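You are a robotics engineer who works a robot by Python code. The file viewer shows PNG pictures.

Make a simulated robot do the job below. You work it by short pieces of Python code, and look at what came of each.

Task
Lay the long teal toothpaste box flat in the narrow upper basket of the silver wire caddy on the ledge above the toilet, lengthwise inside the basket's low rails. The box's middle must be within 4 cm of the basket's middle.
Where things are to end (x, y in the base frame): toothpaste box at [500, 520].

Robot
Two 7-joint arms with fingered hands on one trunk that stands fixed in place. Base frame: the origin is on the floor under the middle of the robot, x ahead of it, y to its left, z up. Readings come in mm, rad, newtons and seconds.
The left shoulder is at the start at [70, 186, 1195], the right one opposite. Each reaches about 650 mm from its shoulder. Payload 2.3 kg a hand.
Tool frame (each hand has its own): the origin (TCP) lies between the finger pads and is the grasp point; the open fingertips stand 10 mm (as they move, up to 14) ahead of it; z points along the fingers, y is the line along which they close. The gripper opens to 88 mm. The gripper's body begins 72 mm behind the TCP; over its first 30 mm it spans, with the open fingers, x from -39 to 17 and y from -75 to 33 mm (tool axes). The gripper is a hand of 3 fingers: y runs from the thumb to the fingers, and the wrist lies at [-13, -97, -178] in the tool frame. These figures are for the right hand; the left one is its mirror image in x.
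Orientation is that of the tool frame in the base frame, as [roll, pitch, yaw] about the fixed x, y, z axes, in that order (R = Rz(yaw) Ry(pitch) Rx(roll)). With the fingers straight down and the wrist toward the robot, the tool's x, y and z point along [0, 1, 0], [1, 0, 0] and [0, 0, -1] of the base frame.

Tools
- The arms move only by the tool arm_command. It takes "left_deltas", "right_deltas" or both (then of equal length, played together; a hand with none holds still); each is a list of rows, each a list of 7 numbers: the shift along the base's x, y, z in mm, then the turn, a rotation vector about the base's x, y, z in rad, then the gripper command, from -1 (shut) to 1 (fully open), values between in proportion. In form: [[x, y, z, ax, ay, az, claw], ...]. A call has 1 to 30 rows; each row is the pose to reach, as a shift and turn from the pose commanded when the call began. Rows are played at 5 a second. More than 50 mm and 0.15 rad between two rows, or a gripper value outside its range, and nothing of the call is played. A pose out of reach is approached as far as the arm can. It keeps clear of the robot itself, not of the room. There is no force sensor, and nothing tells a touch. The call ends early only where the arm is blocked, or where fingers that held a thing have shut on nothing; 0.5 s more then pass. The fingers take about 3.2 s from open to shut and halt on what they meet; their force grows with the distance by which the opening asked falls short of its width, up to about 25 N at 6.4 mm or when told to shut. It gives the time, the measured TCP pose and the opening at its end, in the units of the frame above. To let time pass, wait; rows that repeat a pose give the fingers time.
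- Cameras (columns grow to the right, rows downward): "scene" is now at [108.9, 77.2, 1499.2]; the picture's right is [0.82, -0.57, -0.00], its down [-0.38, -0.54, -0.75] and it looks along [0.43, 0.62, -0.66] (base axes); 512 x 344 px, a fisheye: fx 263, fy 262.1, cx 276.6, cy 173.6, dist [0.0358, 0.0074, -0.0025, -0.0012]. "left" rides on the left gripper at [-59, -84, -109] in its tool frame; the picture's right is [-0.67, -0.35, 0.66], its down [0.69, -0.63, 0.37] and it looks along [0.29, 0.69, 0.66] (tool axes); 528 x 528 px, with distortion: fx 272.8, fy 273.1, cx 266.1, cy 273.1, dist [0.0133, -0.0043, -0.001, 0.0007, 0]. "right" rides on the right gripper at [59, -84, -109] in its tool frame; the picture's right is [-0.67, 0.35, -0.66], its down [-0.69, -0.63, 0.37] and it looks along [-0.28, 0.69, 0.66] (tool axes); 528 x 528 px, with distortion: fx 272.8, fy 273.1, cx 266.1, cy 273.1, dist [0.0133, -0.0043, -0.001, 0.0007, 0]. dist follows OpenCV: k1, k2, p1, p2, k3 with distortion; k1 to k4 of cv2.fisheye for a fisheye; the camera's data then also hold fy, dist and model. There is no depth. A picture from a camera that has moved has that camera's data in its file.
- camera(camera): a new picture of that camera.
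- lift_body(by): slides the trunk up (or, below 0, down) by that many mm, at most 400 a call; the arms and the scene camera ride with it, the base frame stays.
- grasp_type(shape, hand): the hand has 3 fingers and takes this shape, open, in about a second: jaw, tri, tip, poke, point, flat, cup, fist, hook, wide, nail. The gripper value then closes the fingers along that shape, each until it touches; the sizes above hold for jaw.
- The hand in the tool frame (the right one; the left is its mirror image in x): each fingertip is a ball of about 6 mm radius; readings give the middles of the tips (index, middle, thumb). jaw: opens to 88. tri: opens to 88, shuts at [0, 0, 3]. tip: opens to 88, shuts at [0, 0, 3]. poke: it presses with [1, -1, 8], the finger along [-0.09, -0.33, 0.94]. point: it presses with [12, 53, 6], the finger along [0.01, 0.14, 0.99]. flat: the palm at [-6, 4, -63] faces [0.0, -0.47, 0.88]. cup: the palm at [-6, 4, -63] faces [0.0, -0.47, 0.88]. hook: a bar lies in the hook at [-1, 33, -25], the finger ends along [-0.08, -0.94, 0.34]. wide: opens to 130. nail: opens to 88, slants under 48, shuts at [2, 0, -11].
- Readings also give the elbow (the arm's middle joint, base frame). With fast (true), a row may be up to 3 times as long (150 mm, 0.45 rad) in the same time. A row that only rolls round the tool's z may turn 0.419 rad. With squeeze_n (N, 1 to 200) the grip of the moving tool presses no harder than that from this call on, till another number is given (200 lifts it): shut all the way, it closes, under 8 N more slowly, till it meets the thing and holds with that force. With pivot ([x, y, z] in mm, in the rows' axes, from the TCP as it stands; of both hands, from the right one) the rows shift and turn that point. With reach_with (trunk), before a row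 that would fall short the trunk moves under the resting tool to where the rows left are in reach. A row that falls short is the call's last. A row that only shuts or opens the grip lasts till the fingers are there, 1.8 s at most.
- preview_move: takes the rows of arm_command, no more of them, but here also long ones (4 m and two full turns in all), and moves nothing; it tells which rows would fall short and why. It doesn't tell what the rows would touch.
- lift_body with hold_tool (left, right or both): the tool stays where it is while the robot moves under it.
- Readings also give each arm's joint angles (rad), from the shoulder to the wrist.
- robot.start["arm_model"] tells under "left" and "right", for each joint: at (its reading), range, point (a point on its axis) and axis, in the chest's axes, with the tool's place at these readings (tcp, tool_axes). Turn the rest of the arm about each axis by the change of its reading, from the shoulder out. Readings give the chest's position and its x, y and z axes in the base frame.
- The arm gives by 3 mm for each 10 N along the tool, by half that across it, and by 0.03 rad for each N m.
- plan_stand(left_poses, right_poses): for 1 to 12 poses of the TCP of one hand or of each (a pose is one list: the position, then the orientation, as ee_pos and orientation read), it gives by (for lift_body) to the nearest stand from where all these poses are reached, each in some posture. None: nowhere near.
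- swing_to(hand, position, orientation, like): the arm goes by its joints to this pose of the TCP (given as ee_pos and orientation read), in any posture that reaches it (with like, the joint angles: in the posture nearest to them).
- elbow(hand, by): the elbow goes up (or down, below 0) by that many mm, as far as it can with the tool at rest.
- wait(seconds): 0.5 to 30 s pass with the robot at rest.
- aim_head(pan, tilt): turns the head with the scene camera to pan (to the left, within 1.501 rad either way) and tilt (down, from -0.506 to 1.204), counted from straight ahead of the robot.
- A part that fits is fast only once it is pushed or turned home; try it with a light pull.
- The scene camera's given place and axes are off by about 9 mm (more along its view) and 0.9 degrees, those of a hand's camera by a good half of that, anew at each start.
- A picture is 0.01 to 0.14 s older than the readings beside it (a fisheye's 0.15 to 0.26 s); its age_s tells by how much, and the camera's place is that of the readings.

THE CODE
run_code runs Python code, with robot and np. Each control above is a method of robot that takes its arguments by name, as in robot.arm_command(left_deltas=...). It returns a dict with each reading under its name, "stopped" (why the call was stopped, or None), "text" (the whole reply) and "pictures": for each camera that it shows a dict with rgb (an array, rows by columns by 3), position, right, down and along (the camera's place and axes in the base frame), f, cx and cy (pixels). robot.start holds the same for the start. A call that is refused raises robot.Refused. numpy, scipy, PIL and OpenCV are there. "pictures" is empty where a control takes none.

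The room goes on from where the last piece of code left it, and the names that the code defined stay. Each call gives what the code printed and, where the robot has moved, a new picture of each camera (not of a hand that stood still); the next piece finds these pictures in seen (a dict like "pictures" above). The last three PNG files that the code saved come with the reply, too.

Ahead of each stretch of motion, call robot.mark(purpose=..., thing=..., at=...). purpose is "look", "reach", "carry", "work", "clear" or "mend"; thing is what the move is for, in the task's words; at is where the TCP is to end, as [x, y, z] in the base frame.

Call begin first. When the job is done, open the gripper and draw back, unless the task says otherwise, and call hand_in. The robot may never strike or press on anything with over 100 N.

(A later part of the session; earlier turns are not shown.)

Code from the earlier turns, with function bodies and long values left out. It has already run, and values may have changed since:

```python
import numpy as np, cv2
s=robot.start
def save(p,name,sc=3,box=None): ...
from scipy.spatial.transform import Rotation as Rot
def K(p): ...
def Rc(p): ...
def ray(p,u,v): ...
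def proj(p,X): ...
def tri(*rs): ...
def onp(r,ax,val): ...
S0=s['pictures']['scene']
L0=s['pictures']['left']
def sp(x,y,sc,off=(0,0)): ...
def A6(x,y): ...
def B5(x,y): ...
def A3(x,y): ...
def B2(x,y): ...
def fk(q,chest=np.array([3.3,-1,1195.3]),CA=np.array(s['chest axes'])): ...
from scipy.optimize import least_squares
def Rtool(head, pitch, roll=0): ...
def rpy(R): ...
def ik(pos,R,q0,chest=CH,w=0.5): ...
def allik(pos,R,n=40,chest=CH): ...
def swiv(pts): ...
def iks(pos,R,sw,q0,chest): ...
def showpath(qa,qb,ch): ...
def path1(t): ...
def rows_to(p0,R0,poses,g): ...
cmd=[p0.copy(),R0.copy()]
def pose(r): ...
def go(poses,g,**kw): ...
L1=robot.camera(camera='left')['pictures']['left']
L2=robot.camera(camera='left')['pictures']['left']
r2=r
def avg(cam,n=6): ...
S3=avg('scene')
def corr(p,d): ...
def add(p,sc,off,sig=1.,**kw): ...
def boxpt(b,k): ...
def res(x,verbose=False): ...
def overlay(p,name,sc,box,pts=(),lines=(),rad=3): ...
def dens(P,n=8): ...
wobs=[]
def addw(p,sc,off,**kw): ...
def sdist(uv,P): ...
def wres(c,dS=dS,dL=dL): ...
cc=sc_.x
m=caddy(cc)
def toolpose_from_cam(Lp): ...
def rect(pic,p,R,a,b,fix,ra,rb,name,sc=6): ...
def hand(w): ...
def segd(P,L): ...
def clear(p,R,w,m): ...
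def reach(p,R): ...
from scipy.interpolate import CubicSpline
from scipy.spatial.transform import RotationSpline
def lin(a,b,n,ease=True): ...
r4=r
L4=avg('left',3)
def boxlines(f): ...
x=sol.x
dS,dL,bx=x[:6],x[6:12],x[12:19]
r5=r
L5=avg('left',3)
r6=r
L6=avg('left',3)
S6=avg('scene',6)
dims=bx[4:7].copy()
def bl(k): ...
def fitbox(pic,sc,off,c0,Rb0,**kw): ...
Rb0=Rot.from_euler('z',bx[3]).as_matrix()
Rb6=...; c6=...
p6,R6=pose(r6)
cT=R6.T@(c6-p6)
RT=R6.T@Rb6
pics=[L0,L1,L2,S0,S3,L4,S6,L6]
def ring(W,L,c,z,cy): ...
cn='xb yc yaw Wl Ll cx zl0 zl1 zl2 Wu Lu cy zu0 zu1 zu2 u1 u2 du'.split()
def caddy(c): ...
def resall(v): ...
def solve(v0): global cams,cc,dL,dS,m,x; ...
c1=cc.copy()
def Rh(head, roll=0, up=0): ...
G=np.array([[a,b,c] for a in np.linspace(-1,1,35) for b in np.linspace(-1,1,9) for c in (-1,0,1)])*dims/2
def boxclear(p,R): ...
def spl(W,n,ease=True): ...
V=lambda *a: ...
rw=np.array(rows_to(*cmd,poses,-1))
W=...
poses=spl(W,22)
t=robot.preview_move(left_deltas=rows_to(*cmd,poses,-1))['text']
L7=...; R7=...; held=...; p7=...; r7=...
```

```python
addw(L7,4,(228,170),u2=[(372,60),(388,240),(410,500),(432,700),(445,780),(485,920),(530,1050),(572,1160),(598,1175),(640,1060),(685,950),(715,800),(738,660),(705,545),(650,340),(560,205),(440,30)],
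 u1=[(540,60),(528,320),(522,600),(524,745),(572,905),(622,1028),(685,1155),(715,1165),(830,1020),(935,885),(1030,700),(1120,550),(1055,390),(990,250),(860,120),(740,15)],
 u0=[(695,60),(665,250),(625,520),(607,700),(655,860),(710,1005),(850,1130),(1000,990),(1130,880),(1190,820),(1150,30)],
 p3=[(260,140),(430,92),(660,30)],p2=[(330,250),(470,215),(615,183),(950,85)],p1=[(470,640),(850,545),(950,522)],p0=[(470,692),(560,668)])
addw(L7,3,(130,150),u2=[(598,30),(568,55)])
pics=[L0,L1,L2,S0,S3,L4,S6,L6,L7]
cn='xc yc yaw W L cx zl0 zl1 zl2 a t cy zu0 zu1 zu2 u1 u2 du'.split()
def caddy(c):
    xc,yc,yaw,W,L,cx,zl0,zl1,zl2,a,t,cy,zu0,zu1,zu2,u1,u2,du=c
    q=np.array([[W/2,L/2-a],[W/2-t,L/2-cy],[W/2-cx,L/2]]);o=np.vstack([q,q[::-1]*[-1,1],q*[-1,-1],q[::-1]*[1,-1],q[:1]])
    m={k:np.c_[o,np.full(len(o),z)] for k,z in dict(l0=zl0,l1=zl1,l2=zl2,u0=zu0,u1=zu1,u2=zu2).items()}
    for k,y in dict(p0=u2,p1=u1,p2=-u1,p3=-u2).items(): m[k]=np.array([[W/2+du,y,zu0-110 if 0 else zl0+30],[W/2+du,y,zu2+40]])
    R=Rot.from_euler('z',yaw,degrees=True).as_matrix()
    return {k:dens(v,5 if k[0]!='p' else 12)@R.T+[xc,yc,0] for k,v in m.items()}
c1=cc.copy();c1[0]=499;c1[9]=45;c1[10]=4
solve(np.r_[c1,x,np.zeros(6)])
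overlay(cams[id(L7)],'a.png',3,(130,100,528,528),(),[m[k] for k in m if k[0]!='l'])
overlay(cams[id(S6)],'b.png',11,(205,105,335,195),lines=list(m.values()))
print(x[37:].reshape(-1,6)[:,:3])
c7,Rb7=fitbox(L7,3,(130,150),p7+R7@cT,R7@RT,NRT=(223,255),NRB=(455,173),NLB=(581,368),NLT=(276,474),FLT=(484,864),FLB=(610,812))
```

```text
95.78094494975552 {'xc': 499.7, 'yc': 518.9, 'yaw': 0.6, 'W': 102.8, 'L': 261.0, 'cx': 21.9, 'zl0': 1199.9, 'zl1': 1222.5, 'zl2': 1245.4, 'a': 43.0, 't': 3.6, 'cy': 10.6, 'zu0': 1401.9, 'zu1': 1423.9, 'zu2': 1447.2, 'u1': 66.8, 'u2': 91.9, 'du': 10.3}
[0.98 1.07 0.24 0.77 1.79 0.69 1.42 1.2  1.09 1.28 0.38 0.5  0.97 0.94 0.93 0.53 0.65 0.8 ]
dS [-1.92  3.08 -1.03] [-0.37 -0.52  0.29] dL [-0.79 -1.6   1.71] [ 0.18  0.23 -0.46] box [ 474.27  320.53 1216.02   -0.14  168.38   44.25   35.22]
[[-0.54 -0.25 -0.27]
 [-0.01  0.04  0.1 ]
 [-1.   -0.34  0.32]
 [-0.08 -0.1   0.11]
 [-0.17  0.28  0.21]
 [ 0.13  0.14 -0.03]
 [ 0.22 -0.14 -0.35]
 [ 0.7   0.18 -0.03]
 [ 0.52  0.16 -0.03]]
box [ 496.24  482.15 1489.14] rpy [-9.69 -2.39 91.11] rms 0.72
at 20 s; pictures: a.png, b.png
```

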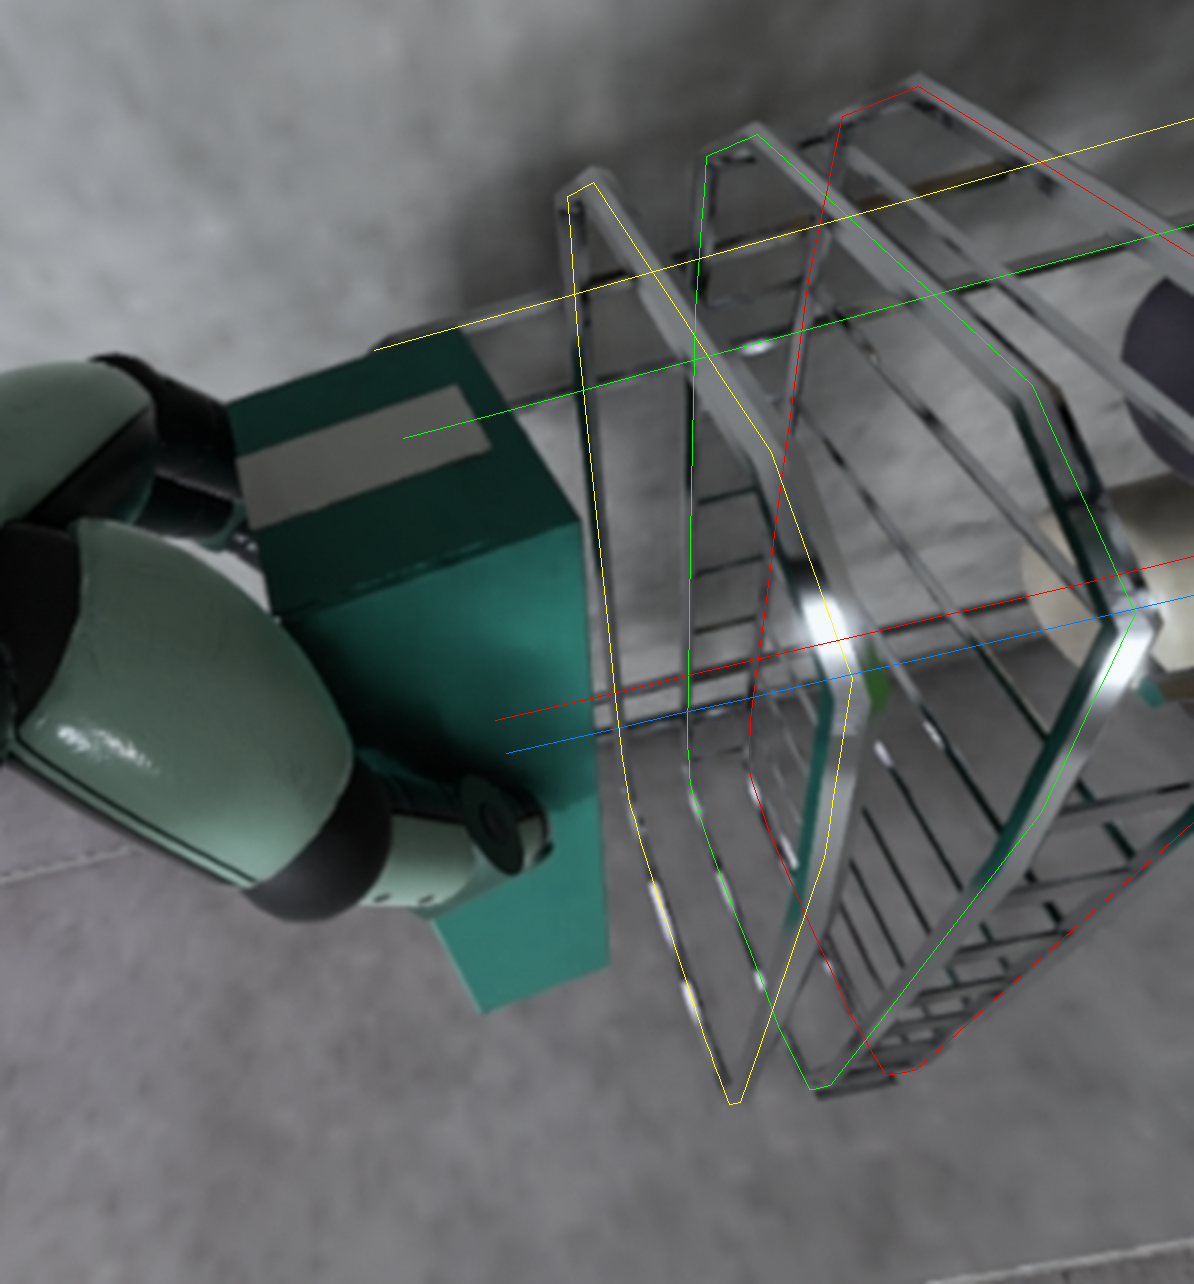

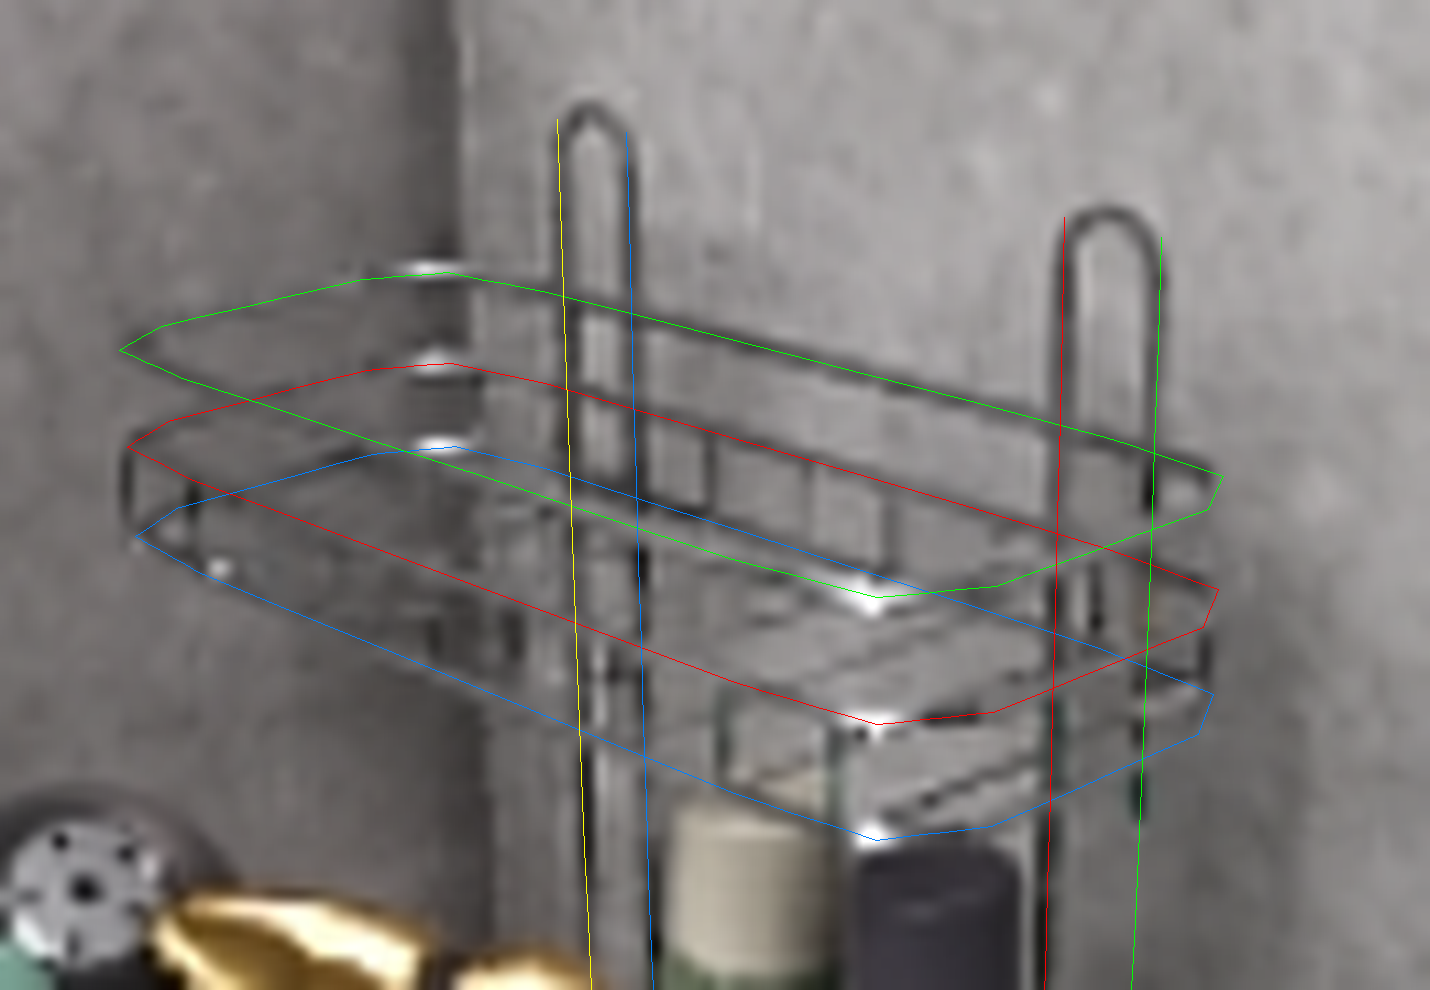

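```python
cT=R7.T@(c7-p7);RT=R7.T@Rb7
for up in (0,-2):
  for X in (496,498,500,502):
    R=Rh(90.6,0,up);p=V(X,515,1421.8)-R@cT;print(up,p,clear(p,R,52,m),reach(p,R),boxclear(p,R))
Rp=Rh(90.6,0,-1);pp=V(499,515,1422)-Rp@cT
cmd[0],cmd[1]=pose(r7)
W=[(p7,R7),(V(499,472,1463),Rh(90.6,-6,1)),(pp+[0,-1,7],Rh(90.6,-1,-1))]
poses=spl(W,10)
for p,R in poses: print(p.round(),boxclear(p,R),clear(p,R,40,m),reach(p,R))
print(robot.preview_move(left_deltas=rows_to(*cmd,poses+[(pp,Rp)],-1))['text'])
```

```text
0 [ 496.92  487.51 1425.97] {'thumb': 1.4, 'index': 13.6, 'middle': 3.5, 'palm': 13.8, 'ring': 13.4, 'cam': 27.4} 430 (23.5, 1404.2)
0 [ 498.92  487.51 1425.97] {'thumb': 3.2, 'index': 11.6, 'middle': 1.6, 'palm': 14.2, 'ring': 13.0, 'cam': 26.1} 432 (25.5, 1404.2)
0 [ 500.92  487.51 1425.97] {'thumb': 5.1, 'index': 9.6, 'middle': -0.3, 'palm': 14.7, 'ring': 12.6, 'cam': 24.7} 433 (27.0, 1404.2)
0 [ 502.92  487.51 1425.97] {'thumb': 7.0, 'index': 7.7, 'middle': -2.2, 'palm': 15.3, 'ring': 12.3, 'cam': 23.4} 435 (25.0, 1404.2)
-2 [ 496.92  487.67 1426.92] {'thumb': 1.8, 'index': 13.8, 'middle': 4.0, 'palm': 17.5, 'ring': 17.2, 'cam': 29.3} 435 (23.5, 1401.3)
-2 [ 498.92  487.67 1426.92] {'thumb': 3.7, 'index': 11.8, 'middle': 2.1, 'palm': 17.9, 'ring': 16.8, 'cam': 28.0} 436 (25.5, 1401.3)
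-2 [ 500.92  487.67 1426.92] {'thumb': 5.6, 'index': 9.8, 'middle': 0.2, 'palm': 18.3, 'ring': 16.5, 'cam': 26.7} 438 (26.9, 1401.3)
-2 [ 502.92  487.67 1426.92] {'thumb': 7.5, 'index': 7.8, 'middle': -1.8, 'palm': 18.9, 'ring': 16.2, 'cam': 25.4} 439 (24.9, 1401.3)
[ 497.  457. 1489.] (17.2, 1461.6) {'thumb': 31.3, 'index': 30.0, 'middle': 30.5, 'palm': 62.3, 'ring': 70.8, 'cam': 67.5} 433
[ 497.  460. 1484.] (16.6, 1457.2) {'thumb': 27.5, 'index': 29.0, 'middle': 27.9, 'palm': 58.0, 'ring': 66.1, 'cam': 64.1} 433
[ 498.  463. 1478.] (17.7, 1451.7) {'thumb': 22.7, 'index': 28.1, 'middle': 24.7, 'palm': 52.7, 'ring': 60.1, 'cam': 60.0} 432
[ 498.  467. 1471.] (21.2, 1445.4) {'thumb': 17.7, 'index': 26.8, 'middle': 21.2, 'palm': 47.0, 'ring': 53.3, 'cam': 55.6} 432
[ 499.  472. 1464.] (25.4, 1438.6) {'thumb': 12.9, 'index': 21.8, 'middle': 17.8, 'palm': 41.3, 'ring': 46.3, 'cam': 51.2} 432
[ 499.  476. 1456.] (24.9, 1431.8) {'thumb': 9.4, 'index': 18.4, 'middle': 15.7, 'palm': 36.3, 'ring': 39.5, 'cam': 46.9} 433
[ 500.  479. 1449.] (25.7, 1425.5) {'thumb': 7.8, 'index': 16.3, 'middle': 15.3, 'palm': 32.1, 'ring': 33.3, 'cam': 41.5} 434
[ 500.  482. 1442.] (26.2, 1418.8) {'thumb': 7.1, 'index': 14.7, 'middle': 12.0, 'palm': 28.4, 'ring': 28.1, 'cam': 36.9} 435
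[ 500.  485. 1437.] (25.9, 1413.4) {'thumb': 6.7, 'index': 13.4, 'middle': 9.4, 'palm': 25.0, 'ring': 23.9, 'cam': 33.2} 436
[ 500.  487. 1434.] (26.1, 1409.6) {'thumb': 6.5, 'index': 12.9, 'middle': 7.5, 'palm': 22.4, 'ring': 21.1, 'cam': 30.7} 436
every row is in reach
left fingertips at the last pose, as now bent (base frame): [[522.0, 488.0, 1421.0], [522.0, 496.0, 1434.0], [470.0, 489.0, 1422.0]]
at 20 s; pictures: scene
```

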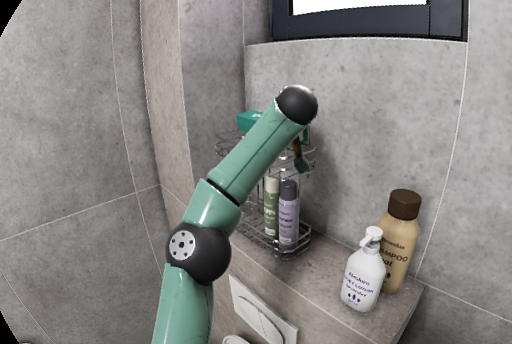

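```python
for rr,Lp in ((s,L0),(r2,L2),(r4,L4),(r5,L5),(r6,L6),(r7,L7)):
    p,R=pose(rr);print(R.T@(Lp['position']-p),Rot.from_matrix(R.T@Rc(Lp)).as_euler('xyz',degrees=True),'fk-reading',fk(rr['left_joint angles'],V(9.5,.3,1194.2+(87 if rr['chest position'][2]>1250 else 0)),np.array(rr['chest axes']))[0]-p,rr['chest axes'][2])
print(robot.preview_move(left_deltas=[[0,0,0,0,0,0,-1]])['text']);print([p7+R7@t for t in r7['left_fingertips']])
```

```text
[ -59.4   -85.3  -109.06] [  29.06  -41.06 -152.66] fk-reading [ 0.02  0.01 -0.02] [0.0035, 0.0, 1.0]
[ -59.2   -84.63 -107.96] [  29.04  -40.87 -152.51] fk-reading [ 2.47 -1.67 -1.81] [0.003, 0.0015, 1.0]
[ -59.15  -83.32 -110.17] [  28.84  -41.05 -152.39] fk-reading [ 0.67 -1.5  -0.74] [0.0039, 0.0014, 1.0]
[ -58.69  -81.56 -109.2 ] [  28.86  -41.06 -152.56] fk-reading [ 0.8  -2.72 -0.63] [0.0042, 0.0019, 1.0]
[ -59.05  -82.59 -109.64] [  28.96  -40.94 -152.59] fk-reading [ 0.7  -2.56  0.72] [0.0039, 0.0016, 1.0]
[ -59.26  -83.33 -109.18] [  29.02  -41.01 -152.56] fk-reading [-1.96 -0.39  1.28] [0.0055, 0.0008, 1.0]
every row is in reach
left fingertips at the last pose, as now bent (base frame): [[519.0, 455.0, 1491.0], [517.0, 462.0, 1504.0], [467.0, 456.0, 1483.0]]
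[array([ 521.49,  455.61, 1491.32]), array([ 519.22,  461.94, 1504.7 ]), array([ 469.69,  455.5 , 1484.7 ])]
at 20 s; pictures: scene
```

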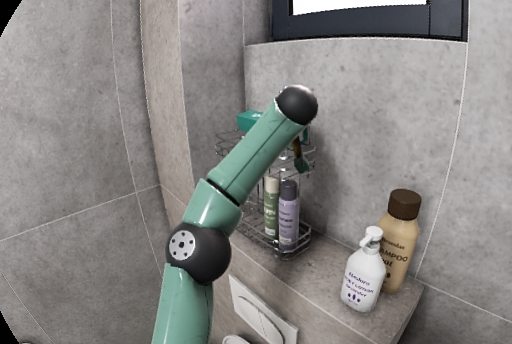

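```python
pp=V(498.3,515,1422)-Rp@cT
W=[(p7,R7),(V(498.7,472,1463),Rh(90.6,-6,1)),(pp+[0,-1,6],Rh(90.6,-1,-.5))]
poses=spl(W,10)
robot.mark(purpose='carry',thing='toothpaste box',at=pp.tolist())
r=go(poses,-1);r8=r
L8=avg('left',4);S8=avg('scene',4);p8,R8=pose(r)
U=lambda:[m[k] for k in ('u0','u1','u2')]
overlay(corr(L8,dL),'a.png',3,(0,100,428,528),(),held(p8,R8)+U())
save(L8,'b.png',4,(100,170,420,528))
overlay(corr(S8,dS),'c.png',8,(190,80,350,200),(),held(p8,R8)+U())
```

```text
stopped stopped in row 8 (left hand): the held thing left the tool; the commanded pose is now the measured one t 22.3 pos [ 497.4  475.7 1451.7] err [ -1.82 -10.88  19.06] rot err [ 27. -53.  -8.] w 10.5 q [2.375, 0.637, 1.211, 0.656, 1.031, 1.187, 2.724] chest [4.1, 0.2, 1282.5]
time: 22.3
left_ee_pos: [497.4, 475.7, 1451.7]
left_orientation: [2.876, -1.017, 1.8]
left_gripper_width: 10.5
left_shape: jaw
left_fingertips: [[-5.1, 10.2, 3.8], [8.2, 13.3, 3.1], [0.3, -11.0, 1.2]]
left_joint angles: [2.375, 0.637, 1.211, 0.656, 1.031, 1.187, 2.724]
left_elbow: [212.8, 305.9, 1418.9]
right_ee_pos: [418.0, -185.4, 1236.8]
right_orientation: [-3.138, 0.001, 1.572]
right_gripper_width: 87.6
right_shape: jaw
right_fingertips: [[4.9, 48.7, 2.6], [-8.8, 50.0, 2.6], [-0.3, -49.3, 0.4]]
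right_joint angles: [2.62, 0.85, 0.86, 1.969, 1.676, 1.107, -2.142]
right_elbow: [165.1, -345.5, 1414.5]
left joints allow a turn about the tool's z of: [0.0, -0.175]
trunk travel left (down, up): [-839.0, 1.0]
chest position: [4.1, 0.2, 1282.5]
chest axes: [[1.0, 0.0, -0.0027], [0.0, 1.0, 0.0005], [0.0027, -0.0005, 1.0]]
head pan, tilt: [0.799, 0.398]
stopped in row 8 (left hand): the held thing left the tool; the commanded pose is now the measured one
at 23 s; pictures: scene, left, a.png, b.png, c.png
```

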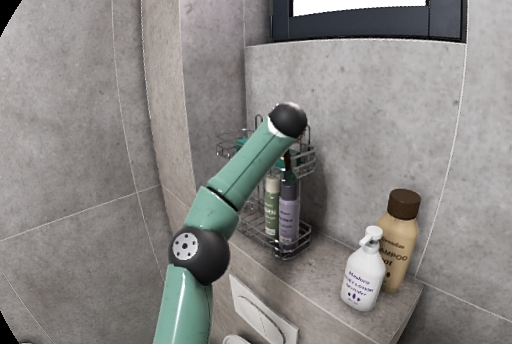

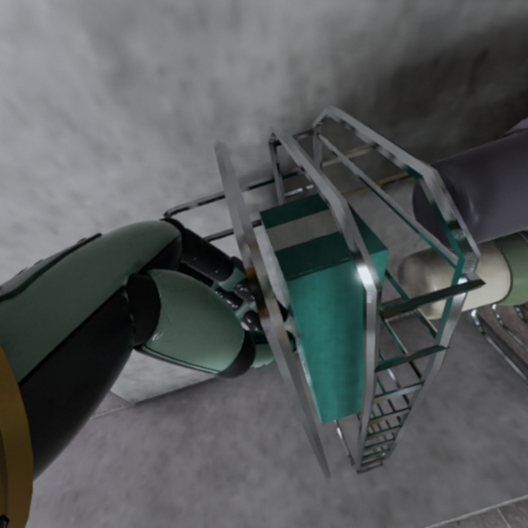

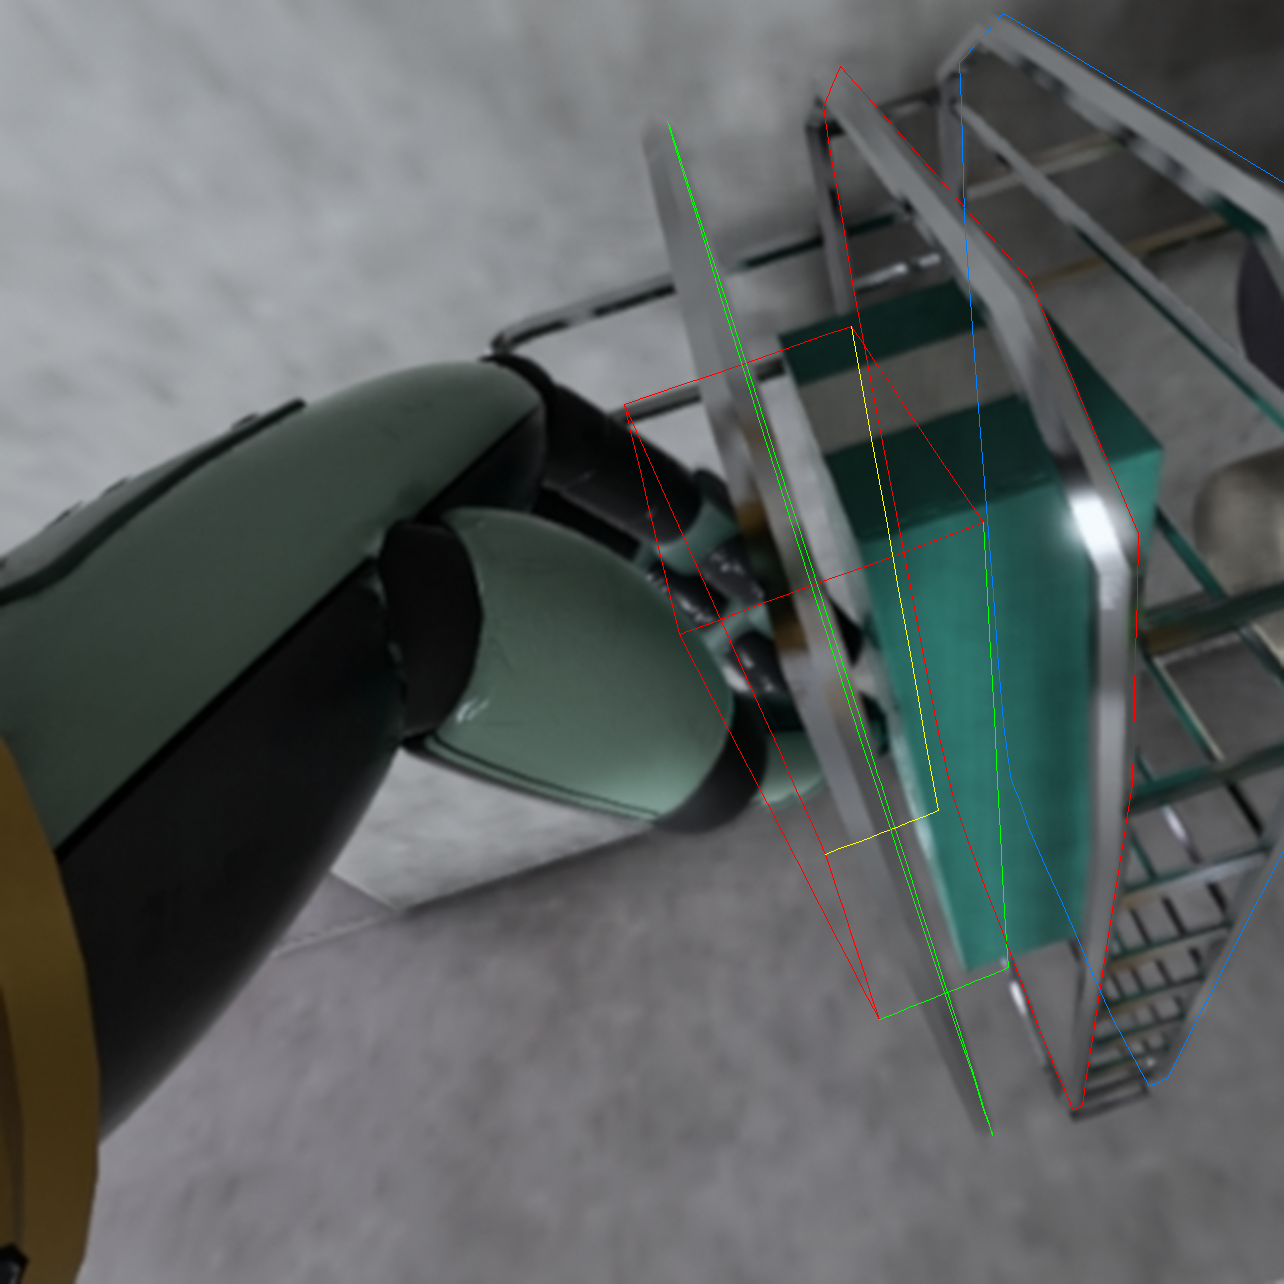

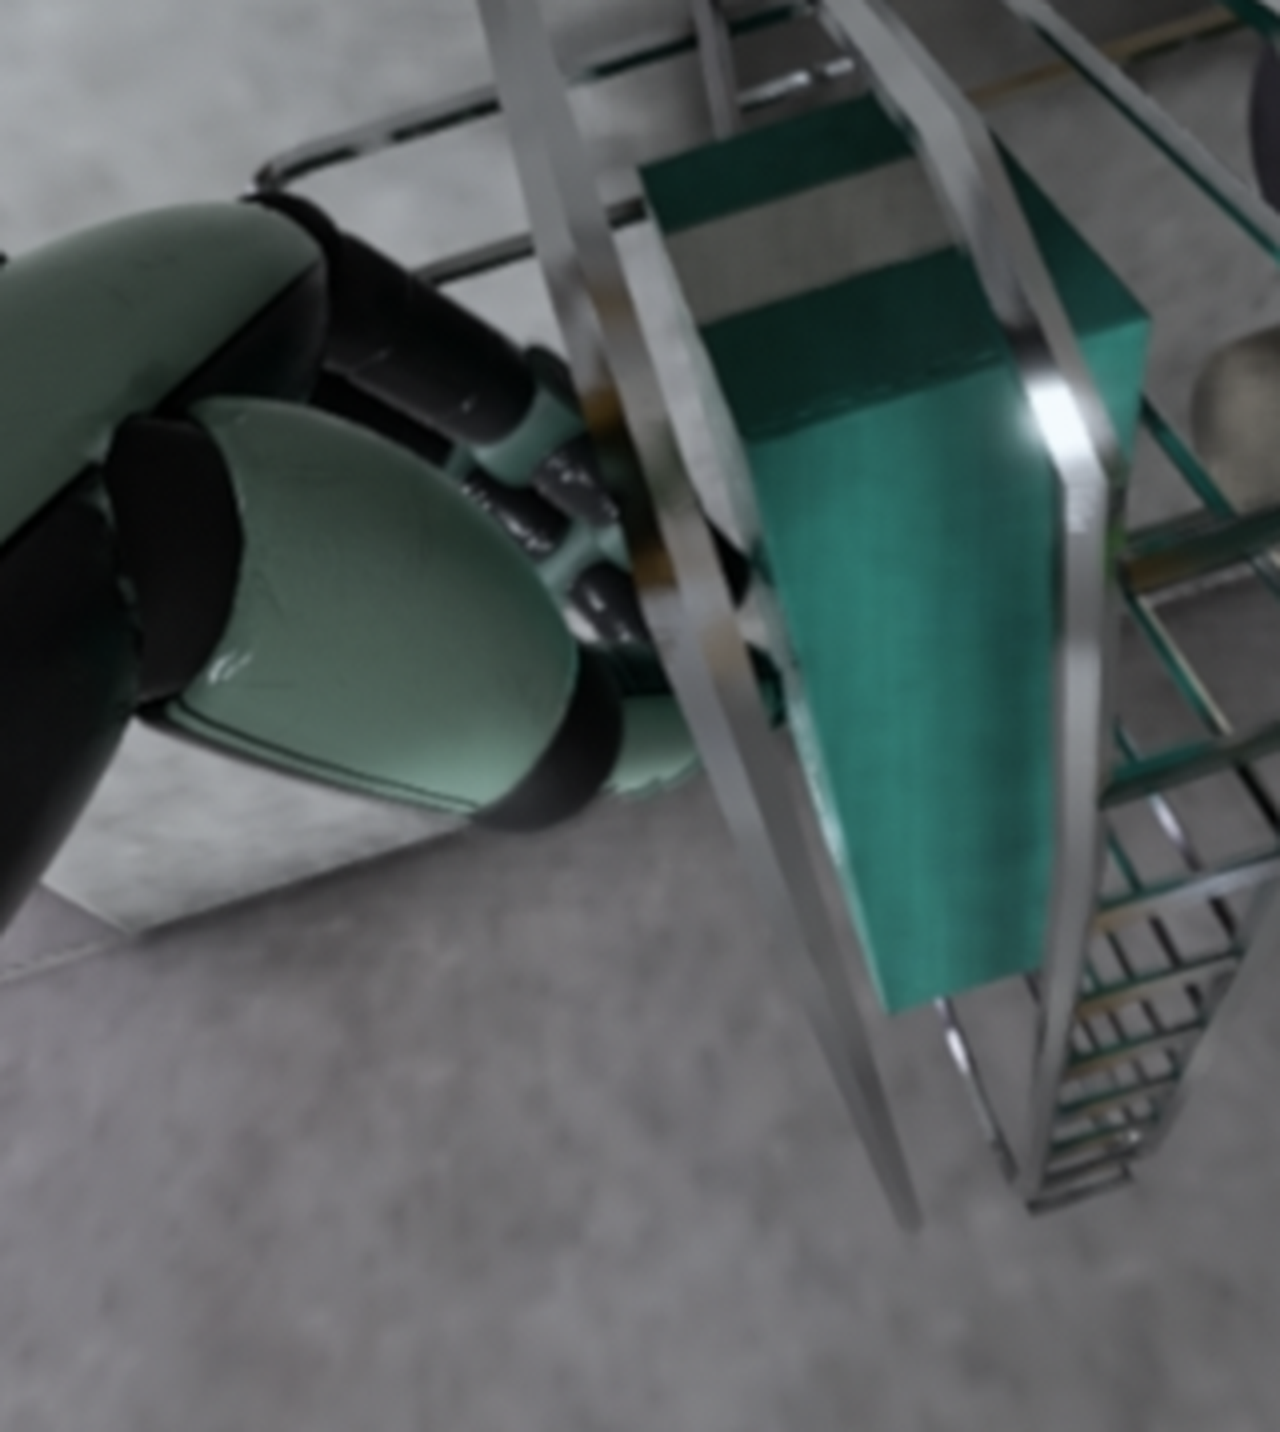

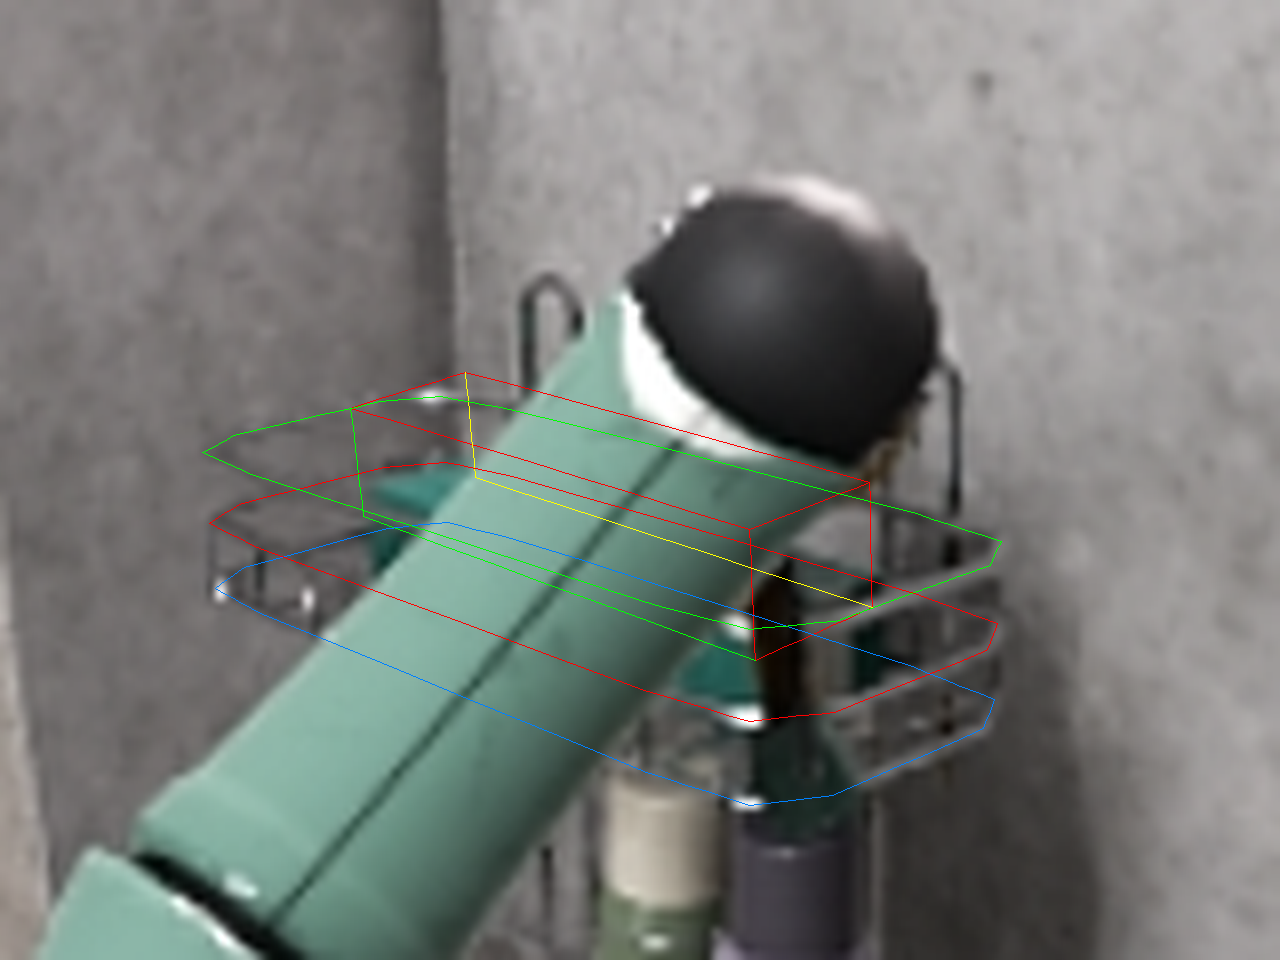

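```python
c8,Rb8=fitbox(L8,4,(100,170),V(500,500,1422),Rot.from_euler('z',90,degrees=True).as_matrix(),NRT=(637,168),NLB=(1152,318),NLT=(745,445),FLT=(893,1017),FLB=(1040,968))
addw(L8,3,(0,100),u1=[(830,90),(900,170),(1015,300),(1070,450),(1115,575),(1112,800),(1095,950),(1080,1100),(818,130),(835,280)],u0=[(990,32),(1100,105),(1250,205),(948,75),(1250,900),(1180,1035)],u2=[(655,130),(700,320),(880,850),(985,1125)],p3=[(560,322),(790,255),(1050,165)],p2=[(650,408),(1150,252)])
pics.append(L8)
solve(np.r_[cc,x,np.zeros(6)])
c8,Rb8=fitbox(corr(L8,x[-6:]),4,(100,170),V(500,500,1422),Rot.from_euler('z',90,degrees=True).as_matrix(),NRT=(637,168),NLB=(1152,318),NLT=(745,445),FLT=(893,1017),FLB=(1040,968))
print('offset from basket middle',c8[:2]-cc[:2],np.linalg.norm(c8[:2]-cc[:2]),'from [500,520]',np.linalg.norm(c8[:2]-[500,520]))
lay=boxlines(lambda k:c8+Rb8@bl(k))
overlay(cams[id(L8)],'a.png',3,(100,90,528,528),(),lay+U())
overlay(corr(S8,dS),'c.png',8,(190,80,350,200),(),lay+U())
```

```text
box [ 499.96  502.88 1424.48] rpy [-0.38 -0.63 90.2 ] rms 1.61
114.2776851690655 {'xc': 499.6, 'yc': 519.0, 'yaw': 0.6, 'W': 103.1, 'L': 260.2, 'cx': 21.4, 'zl0': 1200.3, 'zl1': 1222.8, 'zl2': 1245.8, 'a': 43.0, 't': 3.6, 'cy': 10.7, 'zu0': 1402.7, 'zu1': 1424.5, 'zu2': 1447.9, 'u1': 66.9, 'u2': 92.0, 'du': 10.3}
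[0.87 0.98 0.21 0.75 1.66 0.65 1.38 1.14 1.05 1.23 0.34 0.42 0.92 0.89 0.87 0.5  0.61 0.77]
dS [-2.56  2.39 -1.73] [-0.4  -0.48  0.3 ] dL [-0.97 -1.57  1.27] [ 0.19  0.25 -0.43] box [ 474.19  320.8  1216.25   -0.14  168.55   44.27   35.25]
box [ 499.57  502.13 1423.38] rpy [-0.25 -0.68 90.22] rms 1.61
offset from basket middle [  0.01 -16.87] 16.873589021272657 from [500,520] 17.87101731755415
at 23 s; pictures: a.png, c.png
```

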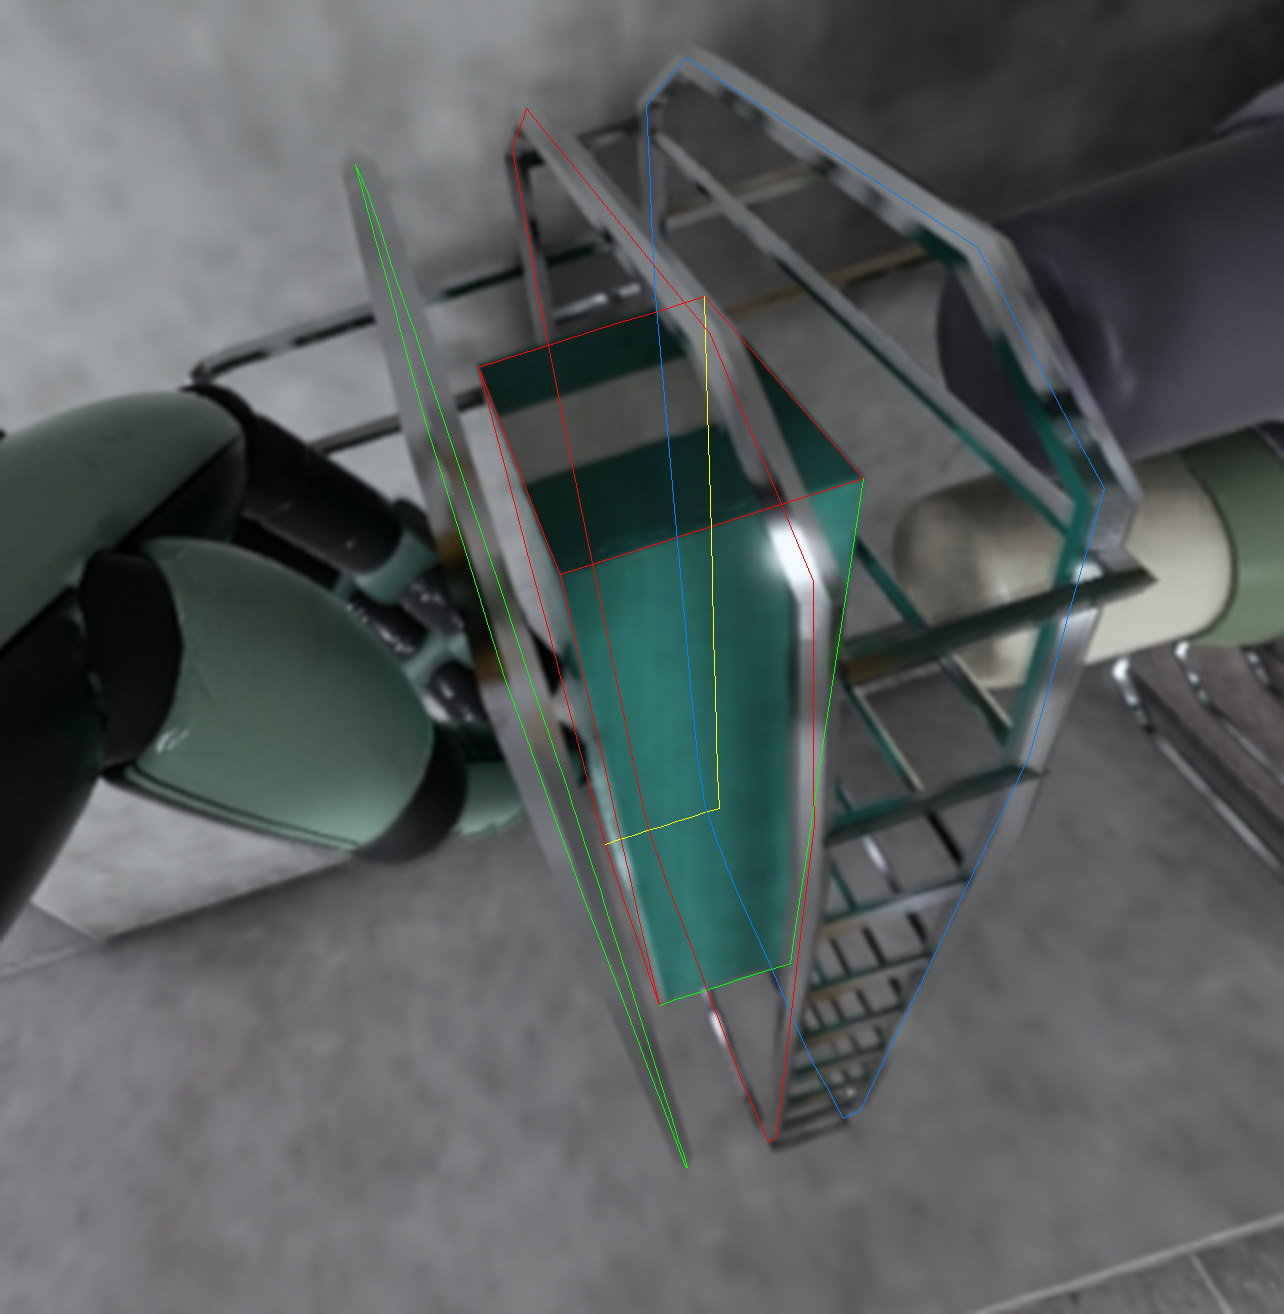

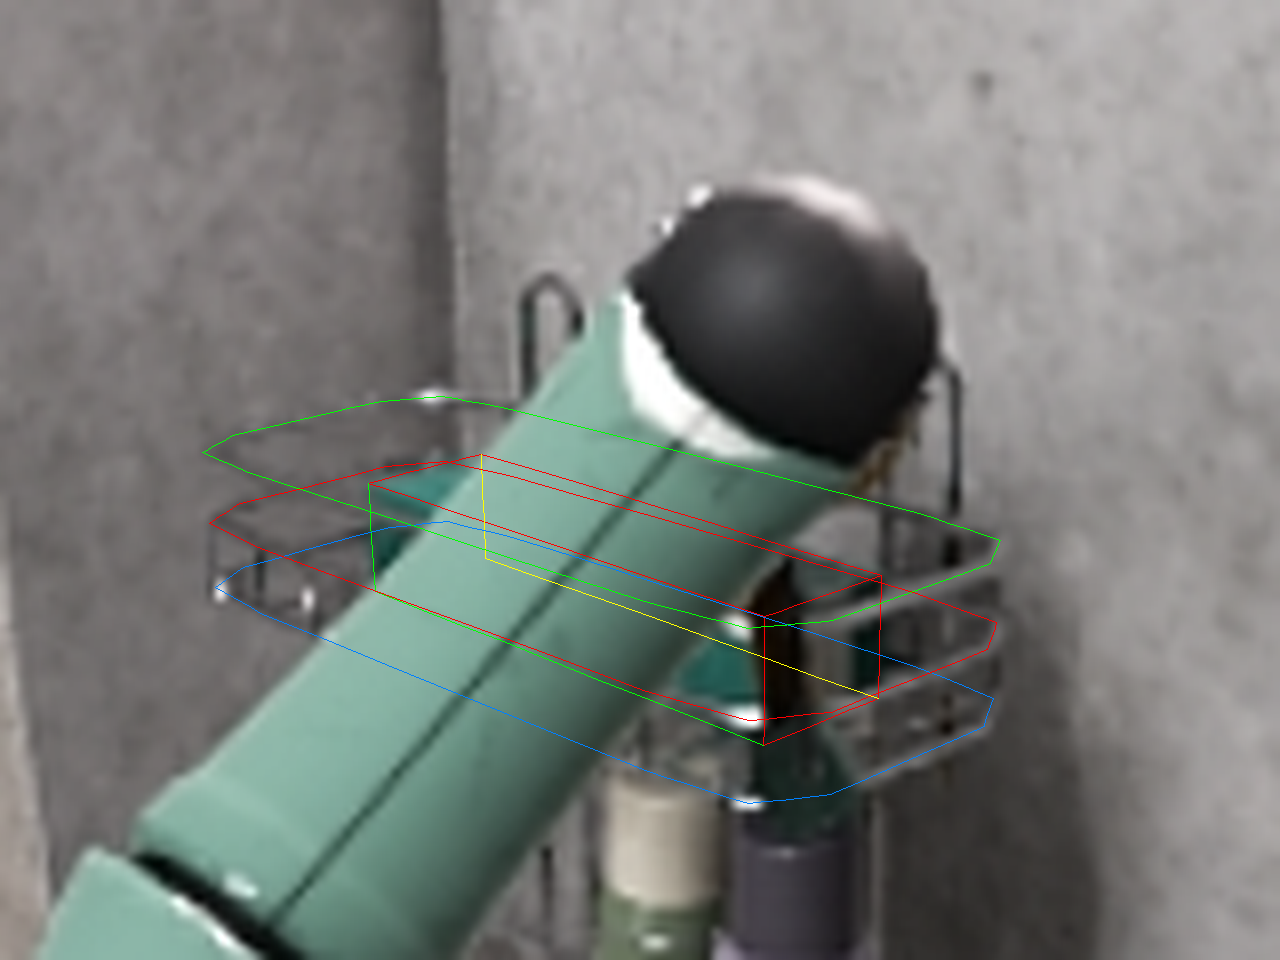

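```python
cmd[0],cmd[1]=pose(r8)
W=[(p8,R8),(V(492,455,1486),Rh(90,-10,2)),(V(450,410,1503),Rh(76,-11,2)),(V(385,365,1495),Rh(52,-9,0))]
poses=spl(W,13);g=np.r_[-.75,-.7,-.6,np.linspace(-.45,1,10)]
cl=[min(clear(p,R,44*(gg+1),m).values()) for (p,R),gg in zip(poses,g)];print(cl,[reach(*a) for a in poses])
t=robot.preview_move(left_deltas=rows_to(*cmd,poses,g))['text'];print(t)
if t.startswith('every') and min(cl)>8:
    robot.mark(purpose='clear',thing='toothpaste box',at=poses[-1][0].tolist())
    r=go(poses,g);r9=r
    L9=avg('left',3);S9=avg('scene',3)
    overlay(corr(L9,dL),'a.png',4,(228,200,528,528),(),lay+U())
    overlay(corr(S9,dS),'b.png',5,(180,80,440,330),(),lay+U())
    save(S6,'c.png',5,(180,80,440,330))
```

```text
[19.2, 24.0, 29.1, 33.3, 35.4, 39.5, 48.4, 49.5, 54.1, 60.6, 67.6, 74.2, 79.8] [429, 429, 426, 419, 407, 392, 379, 369, 361, 356, 352, 350, 349]
every row is in reach
left fingertips at the last pose, as now bent (base frame): [[392.0, 364.0, 1489.0], [396.0, 370.0, 1500.0], [381.0, 374.0, 1489.0]]
stopped None t 25.6 pos [ 386.1  366.4 1493.1] err [ 1.1  1.4 -1.9] rot err [-9. -0. -2.] w 82.8 q [2.704, 1.143, 1.604, 1.536, 1.403, 1.503, 2.548] chest [4.9, 0.8, 1282.5]
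at 26 s; pictures: scene, left, a.png, b.png, c.png
```

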